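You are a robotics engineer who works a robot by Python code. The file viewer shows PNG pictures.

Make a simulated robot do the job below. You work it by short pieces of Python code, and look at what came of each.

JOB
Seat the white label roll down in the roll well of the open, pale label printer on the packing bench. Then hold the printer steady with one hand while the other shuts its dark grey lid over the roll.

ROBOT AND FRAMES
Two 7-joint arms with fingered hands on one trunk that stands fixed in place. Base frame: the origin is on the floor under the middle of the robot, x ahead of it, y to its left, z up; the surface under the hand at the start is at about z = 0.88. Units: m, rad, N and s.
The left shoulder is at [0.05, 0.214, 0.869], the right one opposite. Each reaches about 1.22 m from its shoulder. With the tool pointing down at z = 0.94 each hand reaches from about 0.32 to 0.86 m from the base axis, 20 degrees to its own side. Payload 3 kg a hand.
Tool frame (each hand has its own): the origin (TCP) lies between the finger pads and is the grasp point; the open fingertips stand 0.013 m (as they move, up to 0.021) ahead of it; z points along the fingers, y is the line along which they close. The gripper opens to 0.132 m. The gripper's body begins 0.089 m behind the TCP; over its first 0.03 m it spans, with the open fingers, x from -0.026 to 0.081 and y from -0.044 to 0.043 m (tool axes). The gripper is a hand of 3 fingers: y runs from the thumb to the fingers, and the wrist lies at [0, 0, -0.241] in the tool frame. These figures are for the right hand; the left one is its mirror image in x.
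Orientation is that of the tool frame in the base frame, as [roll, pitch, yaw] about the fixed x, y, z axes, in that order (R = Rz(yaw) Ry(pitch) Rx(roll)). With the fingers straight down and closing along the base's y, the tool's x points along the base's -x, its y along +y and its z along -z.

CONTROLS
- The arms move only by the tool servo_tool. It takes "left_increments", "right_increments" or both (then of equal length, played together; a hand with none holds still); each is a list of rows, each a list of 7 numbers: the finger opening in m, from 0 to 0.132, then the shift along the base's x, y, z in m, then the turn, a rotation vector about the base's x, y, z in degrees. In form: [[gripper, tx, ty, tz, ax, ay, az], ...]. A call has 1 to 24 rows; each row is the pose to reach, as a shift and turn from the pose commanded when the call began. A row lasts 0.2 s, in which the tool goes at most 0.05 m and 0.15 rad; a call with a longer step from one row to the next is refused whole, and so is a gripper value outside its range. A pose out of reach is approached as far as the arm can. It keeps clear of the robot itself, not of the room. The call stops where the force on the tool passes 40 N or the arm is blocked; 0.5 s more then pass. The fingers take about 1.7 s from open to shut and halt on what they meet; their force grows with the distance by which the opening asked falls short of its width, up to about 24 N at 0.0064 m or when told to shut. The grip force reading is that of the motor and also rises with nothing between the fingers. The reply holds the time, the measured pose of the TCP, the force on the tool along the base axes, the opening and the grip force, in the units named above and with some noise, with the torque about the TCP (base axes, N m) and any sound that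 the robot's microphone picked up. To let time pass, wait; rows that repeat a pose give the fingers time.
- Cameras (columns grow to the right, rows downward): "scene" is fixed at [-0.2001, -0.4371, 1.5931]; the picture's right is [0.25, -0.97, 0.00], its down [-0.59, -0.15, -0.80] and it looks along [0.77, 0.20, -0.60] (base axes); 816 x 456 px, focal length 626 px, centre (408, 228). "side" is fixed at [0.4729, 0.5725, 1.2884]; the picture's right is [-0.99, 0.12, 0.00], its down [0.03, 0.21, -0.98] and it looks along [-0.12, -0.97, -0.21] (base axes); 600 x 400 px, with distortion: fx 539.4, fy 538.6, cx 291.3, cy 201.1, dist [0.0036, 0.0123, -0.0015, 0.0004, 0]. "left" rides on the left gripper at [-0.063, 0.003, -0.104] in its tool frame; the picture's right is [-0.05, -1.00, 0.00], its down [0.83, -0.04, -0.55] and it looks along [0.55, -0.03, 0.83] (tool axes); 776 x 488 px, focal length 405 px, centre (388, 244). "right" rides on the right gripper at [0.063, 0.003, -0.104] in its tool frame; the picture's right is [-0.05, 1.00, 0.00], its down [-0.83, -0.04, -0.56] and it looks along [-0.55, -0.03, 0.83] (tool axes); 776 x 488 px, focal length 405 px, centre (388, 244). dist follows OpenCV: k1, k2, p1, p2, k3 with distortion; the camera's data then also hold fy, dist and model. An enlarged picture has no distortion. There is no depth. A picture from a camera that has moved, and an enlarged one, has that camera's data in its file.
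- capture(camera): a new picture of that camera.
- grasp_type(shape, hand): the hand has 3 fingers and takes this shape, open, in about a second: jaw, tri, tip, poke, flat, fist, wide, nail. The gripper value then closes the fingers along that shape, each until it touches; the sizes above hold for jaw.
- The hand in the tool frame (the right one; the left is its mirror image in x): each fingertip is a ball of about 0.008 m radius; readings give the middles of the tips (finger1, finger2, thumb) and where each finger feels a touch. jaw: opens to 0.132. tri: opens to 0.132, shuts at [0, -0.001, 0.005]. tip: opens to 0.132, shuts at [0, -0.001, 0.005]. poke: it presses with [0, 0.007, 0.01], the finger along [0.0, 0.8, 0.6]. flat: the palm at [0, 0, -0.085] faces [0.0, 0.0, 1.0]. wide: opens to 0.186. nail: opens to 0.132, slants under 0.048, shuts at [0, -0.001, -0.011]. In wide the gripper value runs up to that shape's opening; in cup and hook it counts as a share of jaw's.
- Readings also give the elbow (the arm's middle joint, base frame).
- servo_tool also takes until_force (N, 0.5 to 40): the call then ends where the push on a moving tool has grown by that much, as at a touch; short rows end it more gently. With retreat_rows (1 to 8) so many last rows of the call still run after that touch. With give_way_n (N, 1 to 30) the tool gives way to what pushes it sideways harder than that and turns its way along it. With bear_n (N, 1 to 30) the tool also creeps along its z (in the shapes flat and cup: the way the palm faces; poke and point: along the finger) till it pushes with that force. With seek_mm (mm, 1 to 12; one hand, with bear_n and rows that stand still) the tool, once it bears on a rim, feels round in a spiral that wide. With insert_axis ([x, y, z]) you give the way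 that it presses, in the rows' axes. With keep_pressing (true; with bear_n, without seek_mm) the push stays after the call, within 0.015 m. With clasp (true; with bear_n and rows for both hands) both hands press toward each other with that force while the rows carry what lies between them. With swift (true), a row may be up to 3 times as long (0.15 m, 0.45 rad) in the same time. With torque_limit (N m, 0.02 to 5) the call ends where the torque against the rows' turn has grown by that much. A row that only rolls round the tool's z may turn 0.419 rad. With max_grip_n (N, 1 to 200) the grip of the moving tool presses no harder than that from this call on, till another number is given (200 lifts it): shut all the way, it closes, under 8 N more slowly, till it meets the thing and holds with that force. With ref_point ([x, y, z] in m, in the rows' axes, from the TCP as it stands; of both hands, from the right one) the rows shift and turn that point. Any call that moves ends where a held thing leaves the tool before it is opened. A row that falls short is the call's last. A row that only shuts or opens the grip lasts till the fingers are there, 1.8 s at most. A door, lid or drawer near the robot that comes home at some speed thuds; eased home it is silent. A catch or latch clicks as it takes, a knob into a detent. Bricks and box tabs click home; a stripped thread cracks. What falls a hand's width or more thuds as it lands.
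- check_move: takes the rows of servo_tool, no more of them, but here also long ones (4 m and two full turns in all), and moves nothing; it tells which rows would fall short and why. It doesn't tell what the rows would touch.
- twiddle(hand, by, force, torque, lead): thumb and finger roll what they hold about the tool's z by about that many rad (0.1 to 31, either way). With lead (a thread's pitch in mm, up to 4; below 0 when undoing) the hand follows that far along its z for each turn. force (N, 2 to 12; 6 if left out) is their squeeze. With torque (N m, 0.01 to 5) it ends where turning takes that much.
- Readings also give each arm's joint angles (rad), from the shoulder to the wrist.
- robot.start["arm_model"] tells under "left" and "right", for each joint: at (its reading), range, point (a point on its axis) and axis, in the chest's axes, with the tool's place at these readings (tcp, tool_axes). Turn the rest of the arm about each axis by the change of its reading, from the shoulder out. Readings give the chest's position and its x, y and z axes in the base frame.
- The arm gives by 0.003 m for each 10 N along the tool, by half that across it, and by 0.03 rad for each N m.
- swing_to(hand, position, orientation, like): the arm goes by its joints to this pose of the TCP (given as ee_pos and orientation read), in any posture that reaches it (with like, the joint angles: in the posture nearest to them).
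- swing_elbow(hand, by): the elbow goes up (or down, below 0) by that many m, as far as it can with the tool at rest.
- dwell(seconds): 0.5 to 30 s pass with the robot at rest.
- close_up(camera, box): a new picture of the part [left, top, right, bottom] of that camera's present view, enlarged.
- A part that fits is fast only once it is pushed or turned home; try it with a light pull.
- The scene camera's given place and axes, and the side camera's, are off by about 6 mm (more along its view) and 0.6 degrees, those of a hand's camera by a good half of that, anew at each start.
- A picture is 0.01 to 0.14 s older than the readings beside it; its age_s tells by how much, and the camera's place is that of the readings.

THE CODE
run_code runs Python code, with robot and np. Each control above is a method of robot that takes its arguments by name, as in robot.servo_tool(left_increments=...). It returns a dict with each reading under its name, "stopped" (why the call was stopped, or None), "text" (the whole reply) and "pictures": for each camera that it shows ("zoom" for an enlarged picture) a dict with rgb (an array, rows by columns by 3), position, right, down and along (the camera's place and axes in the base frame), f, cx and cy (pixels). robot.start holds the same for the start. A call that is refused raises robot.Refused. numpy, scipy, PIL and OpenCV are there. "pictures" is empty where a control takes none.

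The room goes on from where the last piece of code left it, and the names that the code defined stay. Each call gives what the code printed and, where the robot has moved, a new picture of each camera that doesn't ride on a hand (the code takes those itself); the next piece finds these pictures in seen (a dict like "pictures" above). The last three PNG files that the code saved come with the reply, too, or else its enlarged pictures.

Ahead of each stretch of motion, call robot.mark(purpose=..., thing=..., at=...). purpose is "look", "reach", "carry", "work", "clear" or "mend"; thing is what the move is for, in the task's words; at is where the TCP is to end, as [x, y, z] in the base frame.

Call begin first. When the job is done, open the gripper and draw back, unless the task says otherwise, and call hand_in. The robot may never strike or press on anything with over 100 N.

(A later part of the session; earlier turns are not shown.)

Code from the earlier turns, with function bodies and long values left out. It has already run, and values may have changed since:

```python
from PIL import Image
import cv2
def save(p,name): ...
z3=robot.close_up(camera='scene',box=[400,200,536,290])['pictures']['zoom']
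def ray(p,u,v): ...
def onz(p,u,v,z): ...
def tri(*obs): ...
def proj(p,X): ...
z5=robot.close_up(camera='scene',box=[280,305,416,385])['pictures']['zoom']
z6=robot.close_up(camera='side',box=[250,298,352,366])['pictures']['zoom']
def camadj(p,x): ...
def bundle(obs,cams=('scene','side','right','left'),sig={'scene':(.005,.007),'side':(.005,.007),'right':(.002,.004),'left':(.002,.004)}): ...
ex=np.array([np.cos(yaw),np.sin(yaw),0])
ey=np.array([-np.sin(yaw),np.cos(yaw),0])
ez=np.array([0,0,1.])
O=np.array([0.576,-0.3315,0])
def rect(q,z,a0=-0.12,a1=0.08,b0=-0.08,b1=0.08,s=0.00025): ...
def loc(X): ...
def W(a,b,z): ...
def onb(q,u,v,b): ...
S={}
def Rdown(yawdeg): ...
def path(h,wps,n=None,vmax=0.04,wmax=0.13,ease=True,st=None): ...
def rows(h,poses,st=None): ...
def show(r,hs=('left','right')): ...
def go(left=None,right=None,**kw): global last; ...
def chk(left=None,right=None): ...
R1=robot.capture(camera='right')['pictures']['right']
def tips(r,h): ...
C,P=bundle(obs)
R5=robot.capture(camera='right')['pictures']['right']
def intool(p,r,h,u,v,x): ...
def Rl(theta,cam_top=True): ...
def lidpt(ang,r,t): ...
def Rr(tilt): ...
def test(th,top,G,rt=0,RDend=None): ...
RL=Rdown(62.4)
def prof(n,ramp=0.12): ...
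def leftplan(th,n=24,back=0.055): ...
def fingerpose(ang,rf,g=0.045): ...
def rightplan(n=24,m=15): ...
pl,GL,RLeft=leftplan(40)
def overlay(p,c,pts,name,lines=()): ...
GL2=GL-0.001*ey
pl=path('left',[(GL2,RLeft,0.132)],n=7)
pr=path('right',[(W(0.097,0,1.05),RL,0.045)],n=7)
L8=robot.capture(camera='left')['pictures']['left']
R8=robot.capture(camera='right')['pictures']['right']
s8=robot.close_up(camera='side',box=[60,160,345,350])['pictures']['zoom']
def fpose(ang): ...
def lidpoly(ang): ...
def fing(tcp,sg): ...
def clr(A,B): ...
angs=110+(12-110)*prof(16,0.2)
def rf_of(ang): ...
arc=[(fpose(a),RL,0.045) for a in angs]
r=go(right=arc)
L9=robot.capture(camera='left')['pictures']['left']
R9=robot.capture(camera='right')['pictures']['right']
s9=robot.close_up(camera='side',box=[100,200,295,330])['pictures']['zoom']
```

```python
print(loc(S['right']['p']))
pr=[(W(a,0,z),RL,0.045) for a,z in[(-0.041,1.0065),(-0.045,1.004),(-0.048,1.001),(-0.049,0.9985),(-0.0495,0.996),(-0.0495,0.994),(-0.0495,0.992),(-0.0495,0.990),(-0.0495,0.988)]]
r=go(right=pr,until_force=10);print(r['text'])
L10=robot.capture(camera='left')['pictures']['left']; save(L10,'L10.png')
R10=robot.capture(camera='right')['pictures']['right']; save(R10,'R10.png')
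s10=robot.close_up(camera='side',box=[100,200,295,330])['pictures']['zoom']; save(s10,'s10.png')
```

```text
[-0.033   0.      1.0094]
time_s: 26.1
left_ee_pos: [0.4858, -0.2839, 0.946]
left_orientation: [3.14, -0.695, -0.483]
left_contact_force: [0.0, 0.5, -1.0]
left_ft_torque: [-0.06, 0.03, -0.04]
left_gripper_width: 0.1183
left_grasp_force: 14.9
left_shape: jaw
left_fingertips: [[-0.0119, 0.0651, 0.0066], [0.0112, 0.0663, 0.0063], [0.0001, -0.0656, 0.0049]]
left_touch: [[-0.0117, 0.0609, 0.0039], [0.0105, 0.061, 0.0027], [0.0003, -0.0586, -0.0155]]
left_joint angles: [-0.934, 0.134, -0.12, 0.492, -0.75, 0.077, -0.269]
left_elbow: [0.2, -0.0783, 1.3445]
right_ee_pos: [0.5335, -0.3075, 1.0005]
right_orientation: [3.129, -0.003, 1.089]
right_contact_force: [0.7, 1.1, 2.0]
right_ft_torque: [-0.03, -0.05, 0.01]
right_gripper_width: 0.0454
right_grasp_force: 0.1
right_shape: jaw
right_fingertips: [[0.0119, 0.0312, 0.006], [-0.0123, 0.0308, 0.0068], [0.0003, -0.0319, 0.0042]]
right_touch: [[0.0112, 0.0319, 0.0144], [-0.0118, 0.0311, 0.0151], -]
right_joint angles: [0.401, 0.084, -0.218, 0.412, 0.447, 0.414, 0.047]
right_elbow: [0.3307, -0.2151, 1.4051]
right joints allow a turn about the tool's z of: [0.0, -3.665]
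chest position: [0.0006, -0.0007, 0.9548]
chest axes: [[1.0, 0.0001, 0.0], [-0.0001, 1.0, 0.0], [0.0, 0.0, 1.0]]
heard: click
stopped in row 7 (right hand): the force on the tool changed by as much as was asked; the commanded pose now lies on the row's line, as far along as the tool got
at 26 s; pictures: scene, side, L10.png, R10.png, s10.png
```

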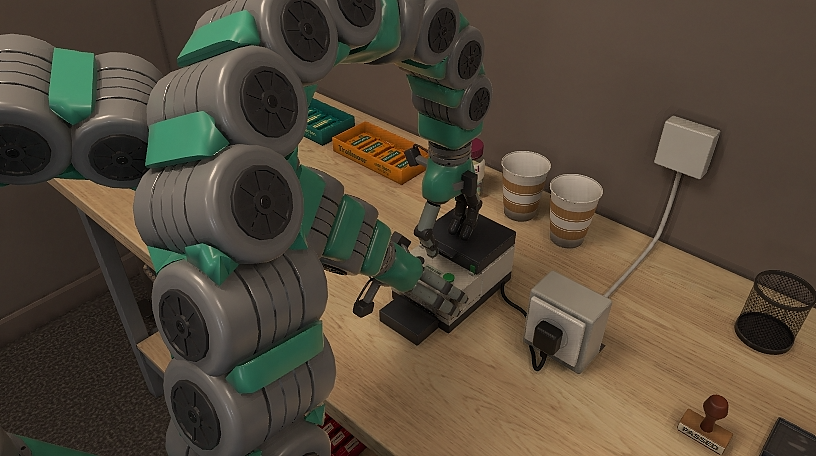

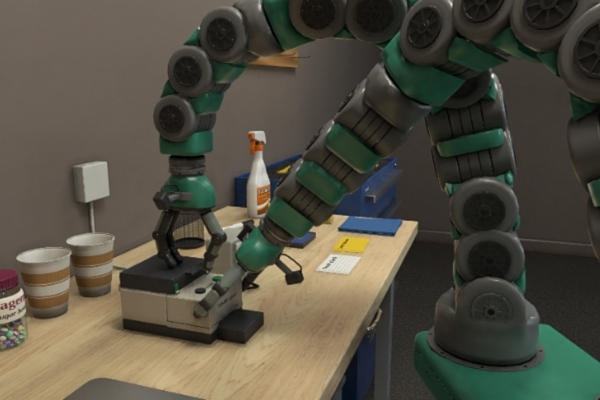

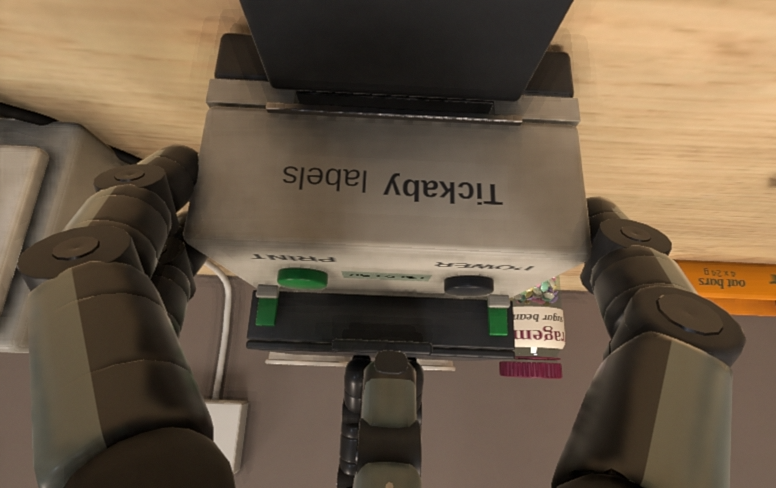

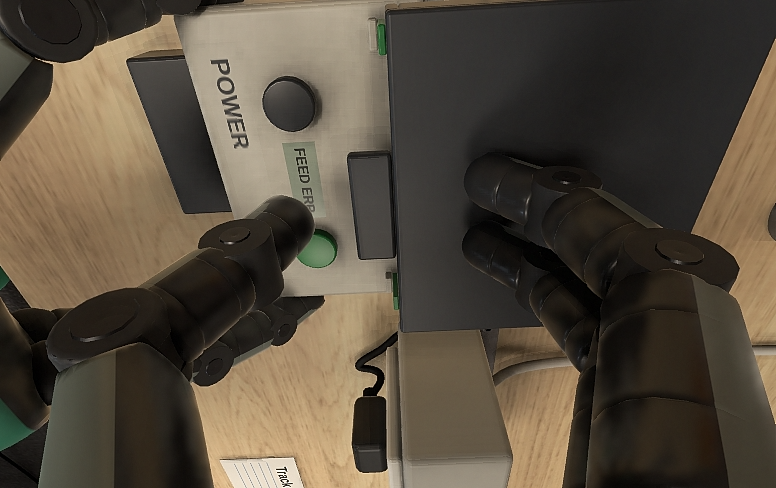

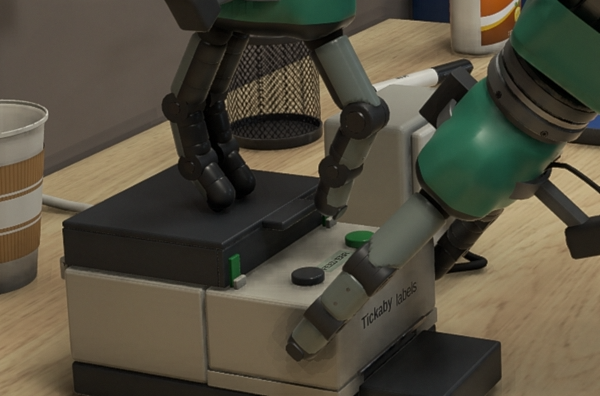

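```python
a1=robot.close_up(camera='side',box=[115,255,217,323])['pictures']['zoom']; save(a1,'a1.png')
a2=robot.close_up(camera='scene',box=[410,215,546,300])['pictures']['zoom']; save(a2,'a2.png')
a3=robot.close_up(camera='left',box=[235,230,535,400])['pictures']['zoom']; save(a3,'a3.png')
```

```text
at 26 s; pictures: a1.png, a2.png, a3.png
```

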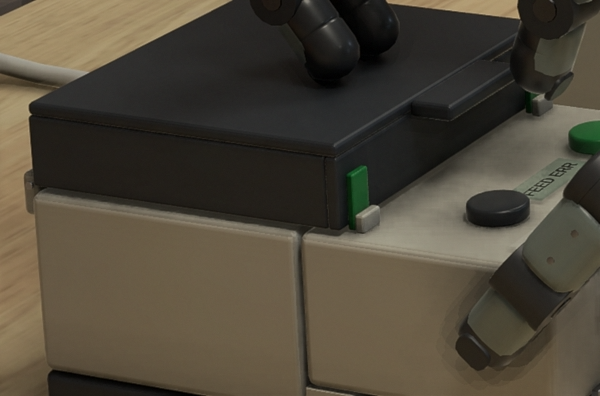

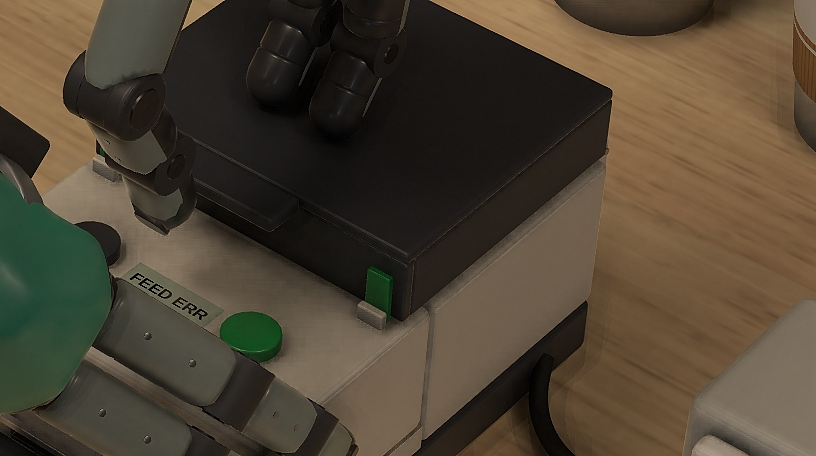

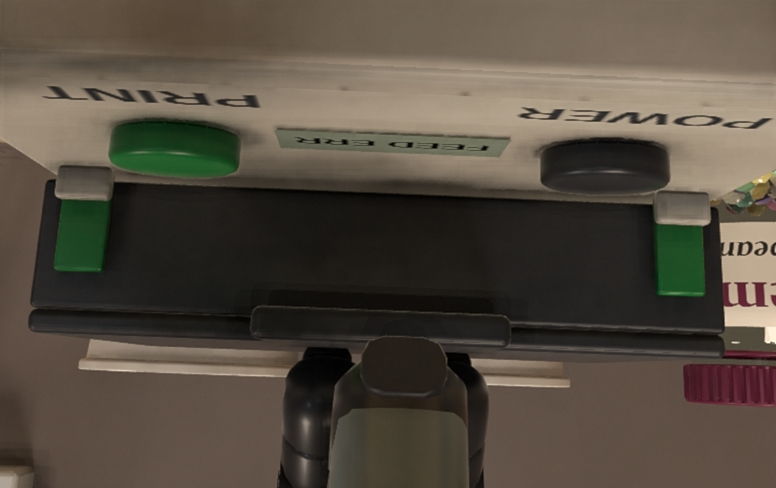

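```python
qa1=camadj(a1,C['side']);qa2=camadj(a2,C['scene'])
for n,uv in[('backL top',(30,105)),('frontL top',(333,146)),('frontL bottom',(331,229)),('backL bottom',(34,186)),('body backL',(38,197)),('body midL',(298,235))]:print(n,onb(qa1,*uv,0.0592))
for n,uv in[('backR top',(612,90)),('frontR top',(410,254)),('frontR bottom',(405,320)),('backR bottom',(606,150)),('body backR',(605,160)),('body midR',(430,311))]:print(n,onb(qa2,*uv,-0.0585))
r=robot.dwell(seconds=2.0);print([l for l in r['text'].split('\n') if 'force' in l or 'heard' in l])
a4=robot.close_up(camera='scene',box=[410,215,546,300])['pictures']['zoom']; save(a4,'a4.png')
```

```text
backL top [0.055  0.0592 0.983 ]
frontL top [-0.0459  0.0592  0.9837]
frontL bottom [-0.0439  0.0592  0.9591]
backL bottom [0.0557 0.0592 0.9583]
body backL [0.0546 0.0592 0.9551]
body midL [-0.033   0.0592  0.9558]
backR top [ 0.0527 -0.0585  0.986 ]
frontR top [-0.0466 -0.0585  0.9854]
frontR bottom [-0.0462 -0.0585  0.9606]
backR bottom [ 0.0538 -0.0585  0.9626]
body backR [ 0.054  -0.0585  0.9586]
body midR [-0.0338 -0.0585  0.9558]
['left_contact_force: [-0.1, -0.2, 0.3]', 'left_mean force: [0.58, 0.21, 0.42]', 'left_grasp_force: 14.3', 'right_contact_force: [-0.4, 0.3, 2.6]', 'right_mean force: [0.6, -0.05, 2.89]', 'right_grasp_force: 0.1']
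at 28 s; pictures: scene, side, a4.png
```

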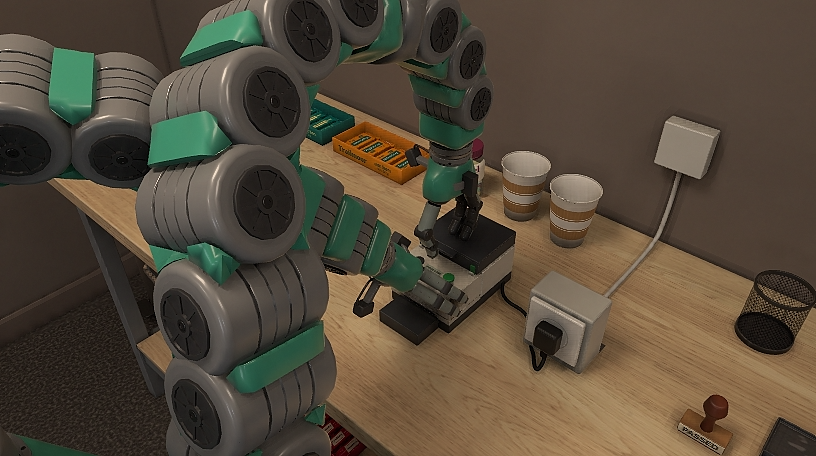

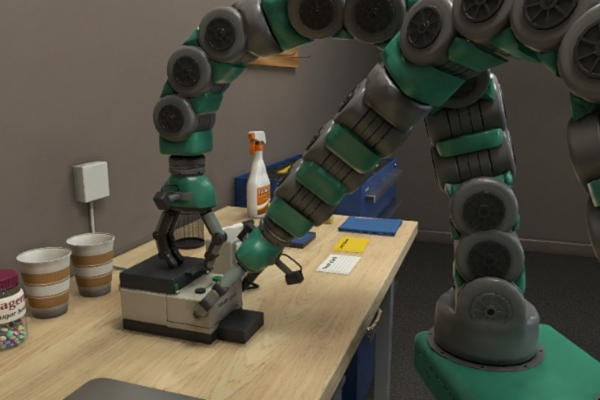

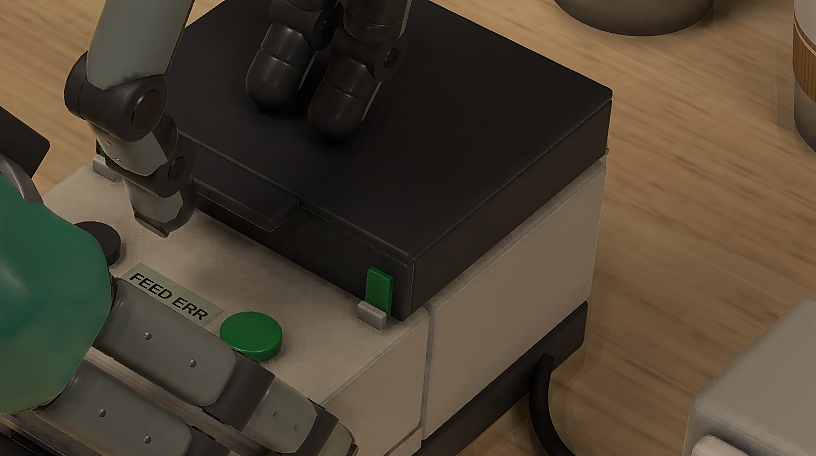

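```python
from scipy.ndimage import map_coordinates, gaussian_filter
def grad_img(p):
    im=np.asarray(p['rgb']).astype(float);g=np.zeros(im.shape[:2])
    for c in range(3):
        s=gaussian_filter(im[...,c],1.0);gy,gx=np.gradient(s);g+=gx**2+gy**2
    return np.sqrt(g)
def projN(q,X):
    d=X-q['position'];z=d@q['along'];return np.c_[q['cx']+q['f']*(d@q['right'])/z,q['cy']+q['f']*(d@q['down'])/z]
from scipy.optimize import minimize
for nm,p,c in[('z5',z5,'scene'),('z6',z6,'side'),('R2',R1,'right')]:
    q=camadj(p,C[c]);G_=grad_img(p);az=np.arctan2(*(q['position']-P['rolltop'])[[1,0]])
    def curves(x):
        cx,cy,r_,h=x;t=az+np.linspace(np.pi*0.6,np.pi*1.4,60);t2=az+np.linspace(-1.0,1.0,60)
        top=np.c_[cx+r_*np.cos(t),cy+r_*np.sin(t),np.full(60,0.9353)]
        bot=np.c_[cx+r_*np.cos(t2),cy+r_*np.sin(t2),np.full(60,0.9353-h)]
        D=np.linalg.norm(q['position'][:2]-[cx,cy]);al=np.arccos(min(1,r_/D));zz=0.9353-np.linspace(0.003,h-0.003,40)
        sd=[np.c_[np.full(40,cx+r_*np.cos(az+s*al)),np.full(40,cy+r_*np.sin(az+s*al)),zz] for s in(-1,1)]
        return projN(q,np.vstack([top,bot]+sd))
    def cost(x):
        uv=curves(x/1000);return -map_coordinates(G_,[uv[:,1]-0.5,uv[:,0]-0.5],order=1).mean()
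    best=min((minimize(cost,np.array([361+dx,-201.3+dy,27.7,55]),method='Nelder-Mead',options=dict(initial_simplex=np.array([361+dx,-201.3+dy,27.7,55])+np.vstack([np.zeros(4),0.4*np.eye(4)]))) for dx in(-.4,0,.4) for dy in(-.4,0,.4)),key=lambda s:s.fun)
    print(nm,best.x,'dia',2*best.x[2],best.fun)
def rect2(q,z,s=0.0001):
    A,B=np.meshgrid(np.arange(0.06,-0.045,-s),np.arange(0.065,-0.065,-s),indexing='ij')
    X=O+A[...,None]*ex+B[...,None]*ey+z*ez
    d=X-q['position'];zz=d@q['along']
    u=q['cx']+q['f']*(d@q['right'])/zz-0.5;v=q['cy']+q['f']*(d@q['down'])/zz-0.5
    return cv2.remap(np.asarray(q['rgb']),u.astype(np.float32),v.astype(np.float32),cv2.INTER_CUBIC)
Image.fromarray(rect2(camadj(z3,C['scene']),0.9555)).save('w1.png')
Image.fromarray(rect2(camadj(R5,C['right']),0.9555)).save('w2.png')
```

```text
z5 [ 360.611  -201.4116   27.7496   55.7909] dia 55.49910103807694 -18.897442843322427
z6 [ 360.9623 -201.1136   27.884    55.8872] dia 55.76796476328954 -23.439452558985312
R2 [ 361.8021 -201.8925   27.8709   59.2517] dia 55.7417263872901 -17.42753414519806
at 28 s; pictures: w1.png, w2.png
```

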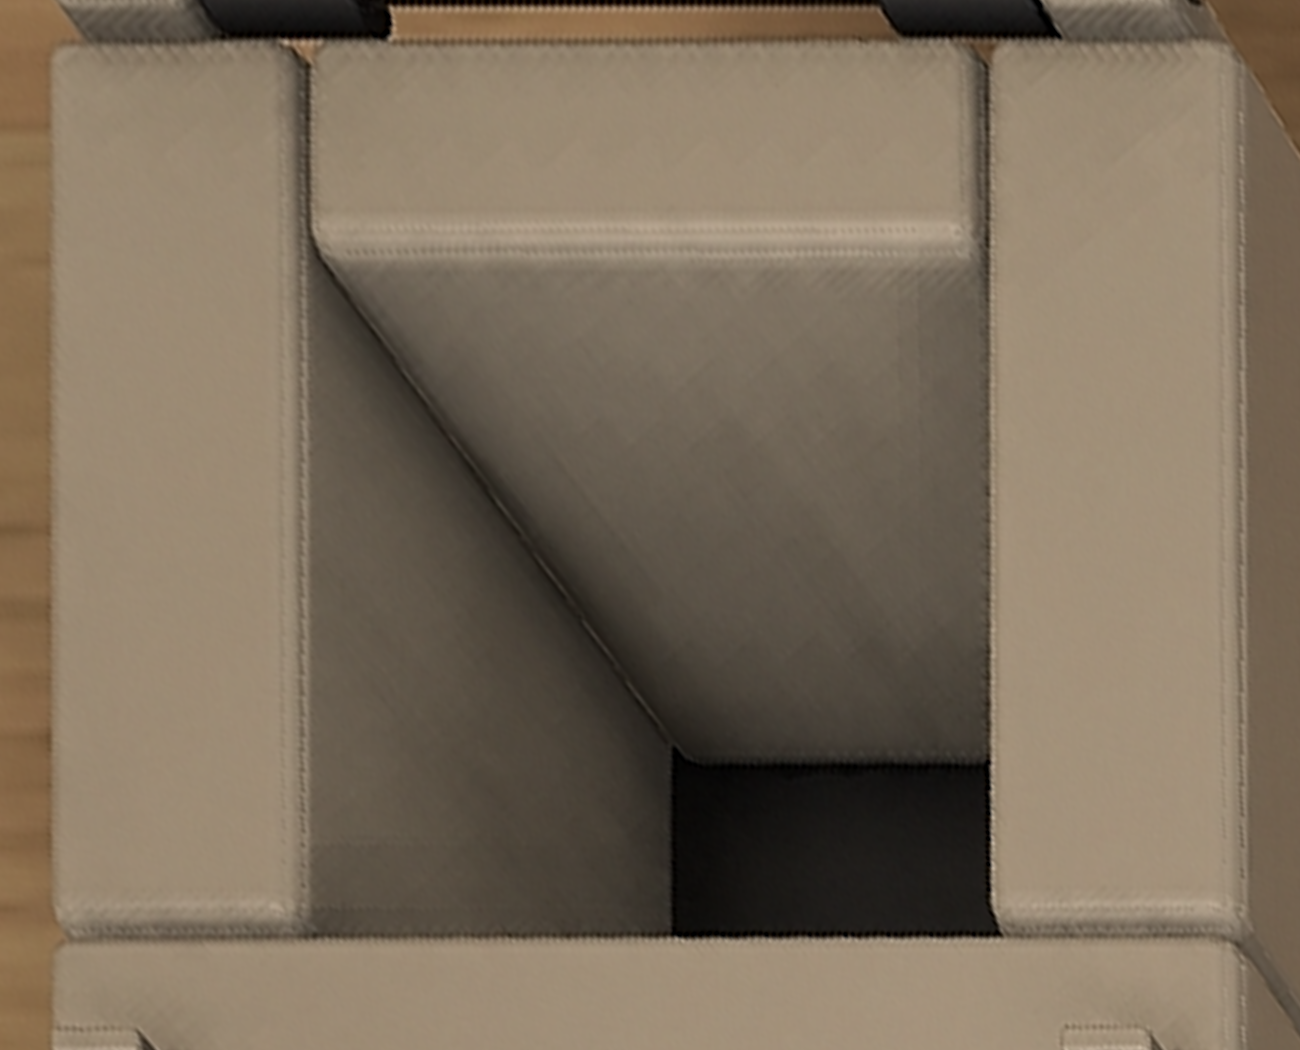

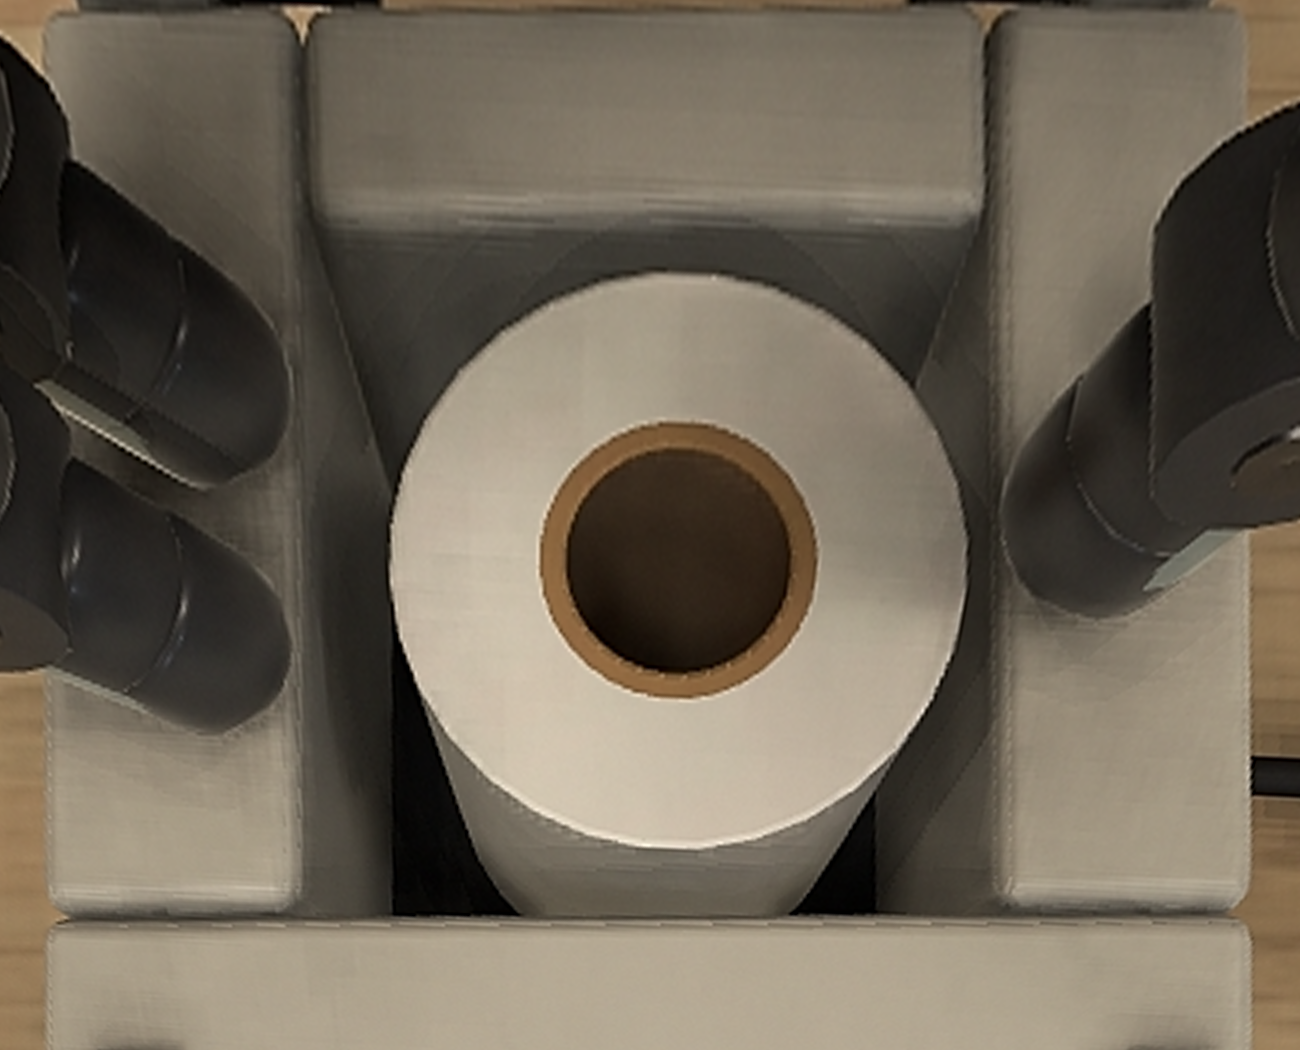

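```python
Rn=S['right']['R']
end=W(0.0,-0.02,1.13)
robot.mark(purpose='clear',thing='dark grey lid of the label printer',at=[float(v) for v in end])
pr=path('right',[(W(-0.045,-0.001,1.04),Rn,0.055),(end,Rn,0.10)],vmax=0.03)
rr=robot.check_move(right_increments=rows('right',pr));print(rr['text'].split('\n')[0])
assert rr['text'].startswith('every row')
r=go(right=pr);show(r);print([l for l in r['text'].split('\n') if 'heard' in l])
a5=robot.close_up(camera='side',box=[115,255,217,323])['pictures']['zoom']; save(a5,'a5.png')
a6=robot.close_up(camera='scene',box=[410,215,546,300])['pictures']['zoom']; save(a6,'a6.png')
a7=robot.close_up(camera='left',box=[235,230,535,400])['pictures']['zoom']; save(a7,'a7.png')
```

```text
every row is in reach
t 29.8 stopped None
left [ 0.4857 -0.2839  0.946 ] loc [-0.1021  0.0003  0.946 ] rpy [3.14, -0.698, -0.484] F [0.0, 1.1, 1.2] T [-0.07, 0.05, -0.02] w 0.1183 gf 14.7
right [ 0.5662 -0.3499  1.1295] loc [-0.0002 -0.0208  1.1295] rpy [-3.139, -0.001, 1.089] F [-0.1, 0.0, -0.2] T [0.03, 0.06, -0.01] w 0.0926 gf 0.0
[]
at 30 s; pictures: scene, side, a5.png, a6.png, a7.png
```

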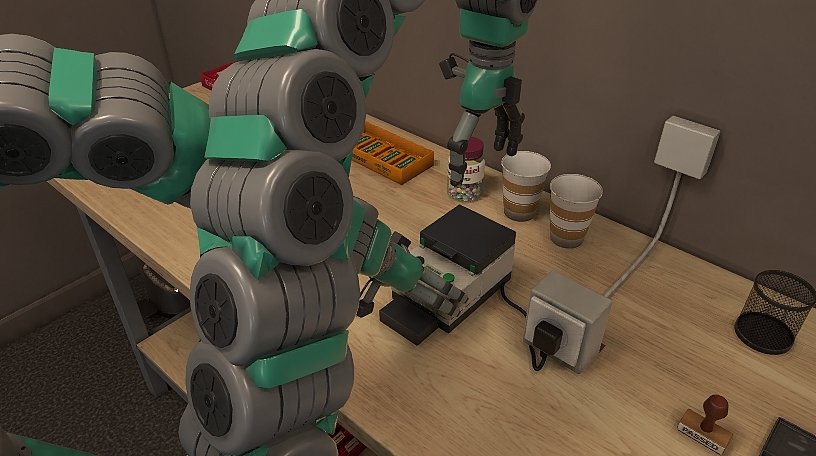

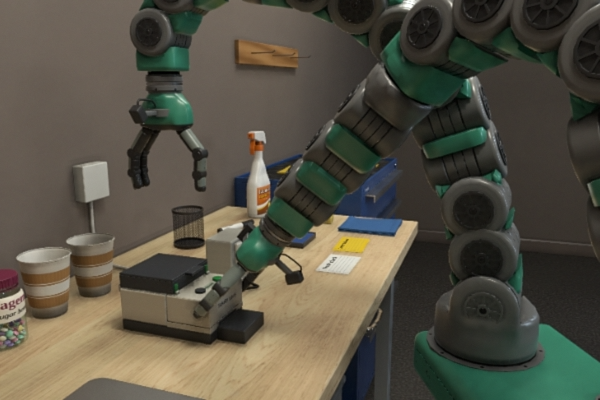

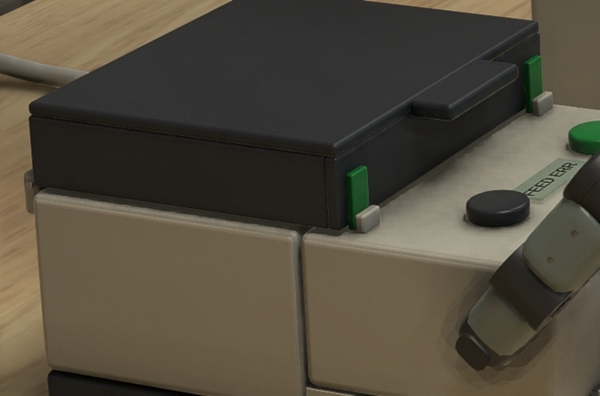

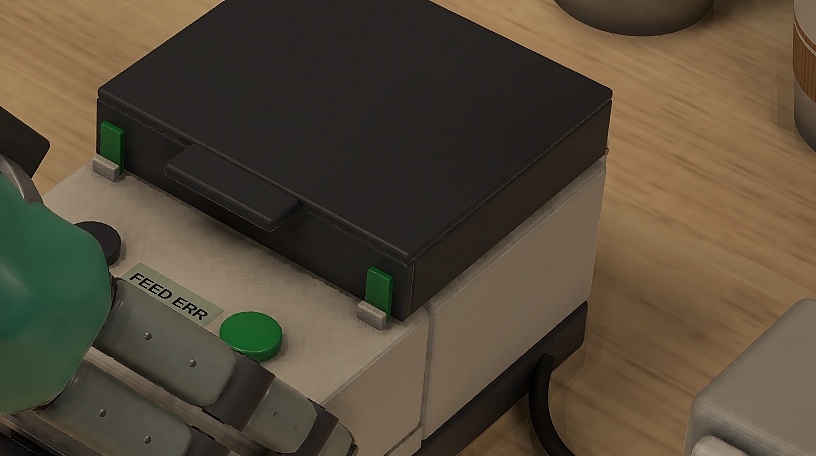

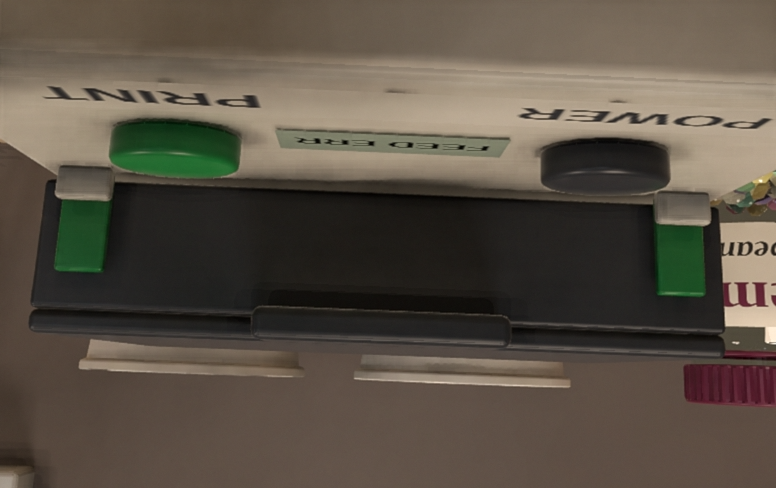

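```python
zt=RLeft.as_matrix()[:,2];p0=S['left']['p'].copy()
endL=p0-0.075*zt+0.05*ey+0.03*ez
robot.mark(purpose='clear',thing='label printer',at=[float(v) for v in endL])
st=dict(p=p0,R=RLeft,g=0.132)
pl=[(p0,RLeft,0.132)]+path('left',[(p0-0.045*zt,RLeft,0.132),(endL,RLeft,0.132)],vmax=0.025,st=st)
rr=robot.check_move(left_increments=rows('left',pl));print(rr['text'].split('\n')[0],[np.round(loc(p[0]),3) for p in pl])
assert rr['text'].startswith('every row')
r=go(left=pl);show(r);print([l for l in r['text'].split('\n') if 'heard' in l])
f1=robot.close_up(camera='side',box=[60,160,345,350])['pictures']['zoom']; save(f1,'f1.png')
f2=robot.close_up(camera='scene',box=[360,140,560,360])['pictures']['zoom']; save(f2,'f2.png')
f3=robot.capture(camera='right')['pictures']['right']; save(f3,'f3.png')
```

```text
every row is in reach [array([-0.102, -0.001,  0.946]), array([-0.109, -0.003,  0.953]), array([-0.124, -0.004,  0.968]), array([-0.132,  0.001,  0.984]), array([-0.137,  0.011,  0.999]), array([-0.143,  0.025,  1.014]), array([-0.148,  0.041,  1.028]), array([-0.15 ,  0.049,  1.033])]
t 32.8 stopped None
left [ 0.465  -0.2161  1.0333] loc [-0.1518  0.0508  1.0333] rpy [3.14, -0.698, -0.484] F [0.4, -1.0, -0.3] T [-0.01, -0.03, 0.02] w 0.1318 gf 0.0
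right [ 0.5663 -0.3498  1.1293] loc [-0.0001 -0.0207  1.1293] rpy [-3.139, -0.001, 1.089] F [-0.3, 0.2, 0.0] T [0.01, -0.02, 0.0] w 0.1002 gf 0.0
[]
at 33 s; pictures: scene, side, f1.png, f2.png, f3.png
```

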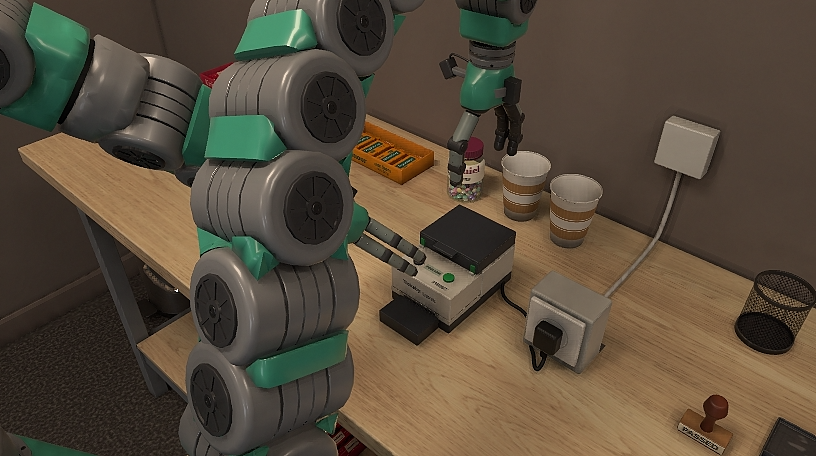

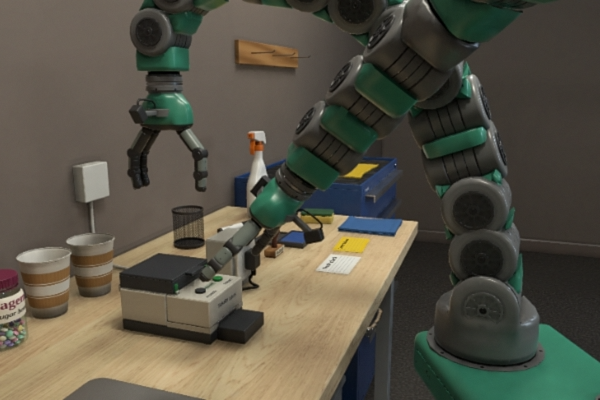

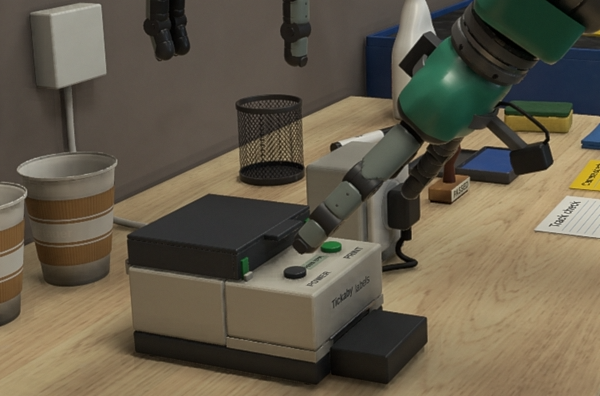

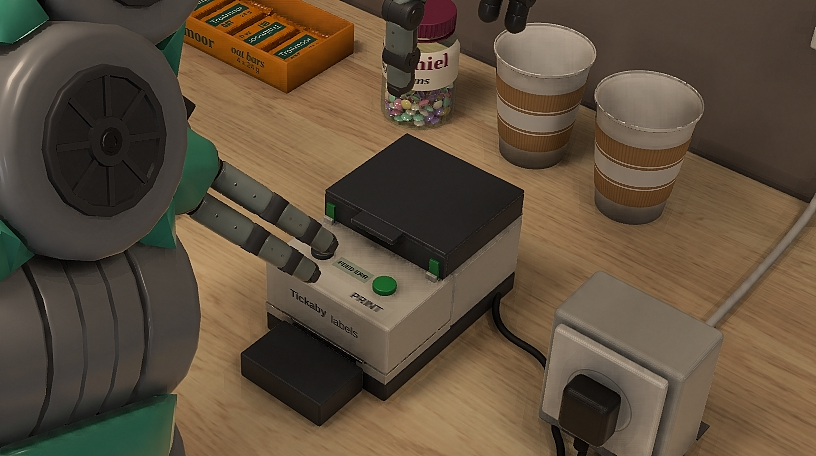

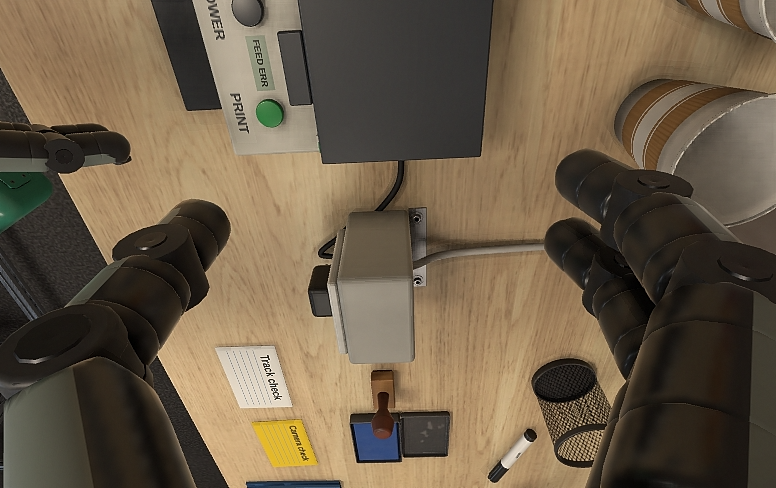

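Request:
hand_in()

```text
Handed in.
```

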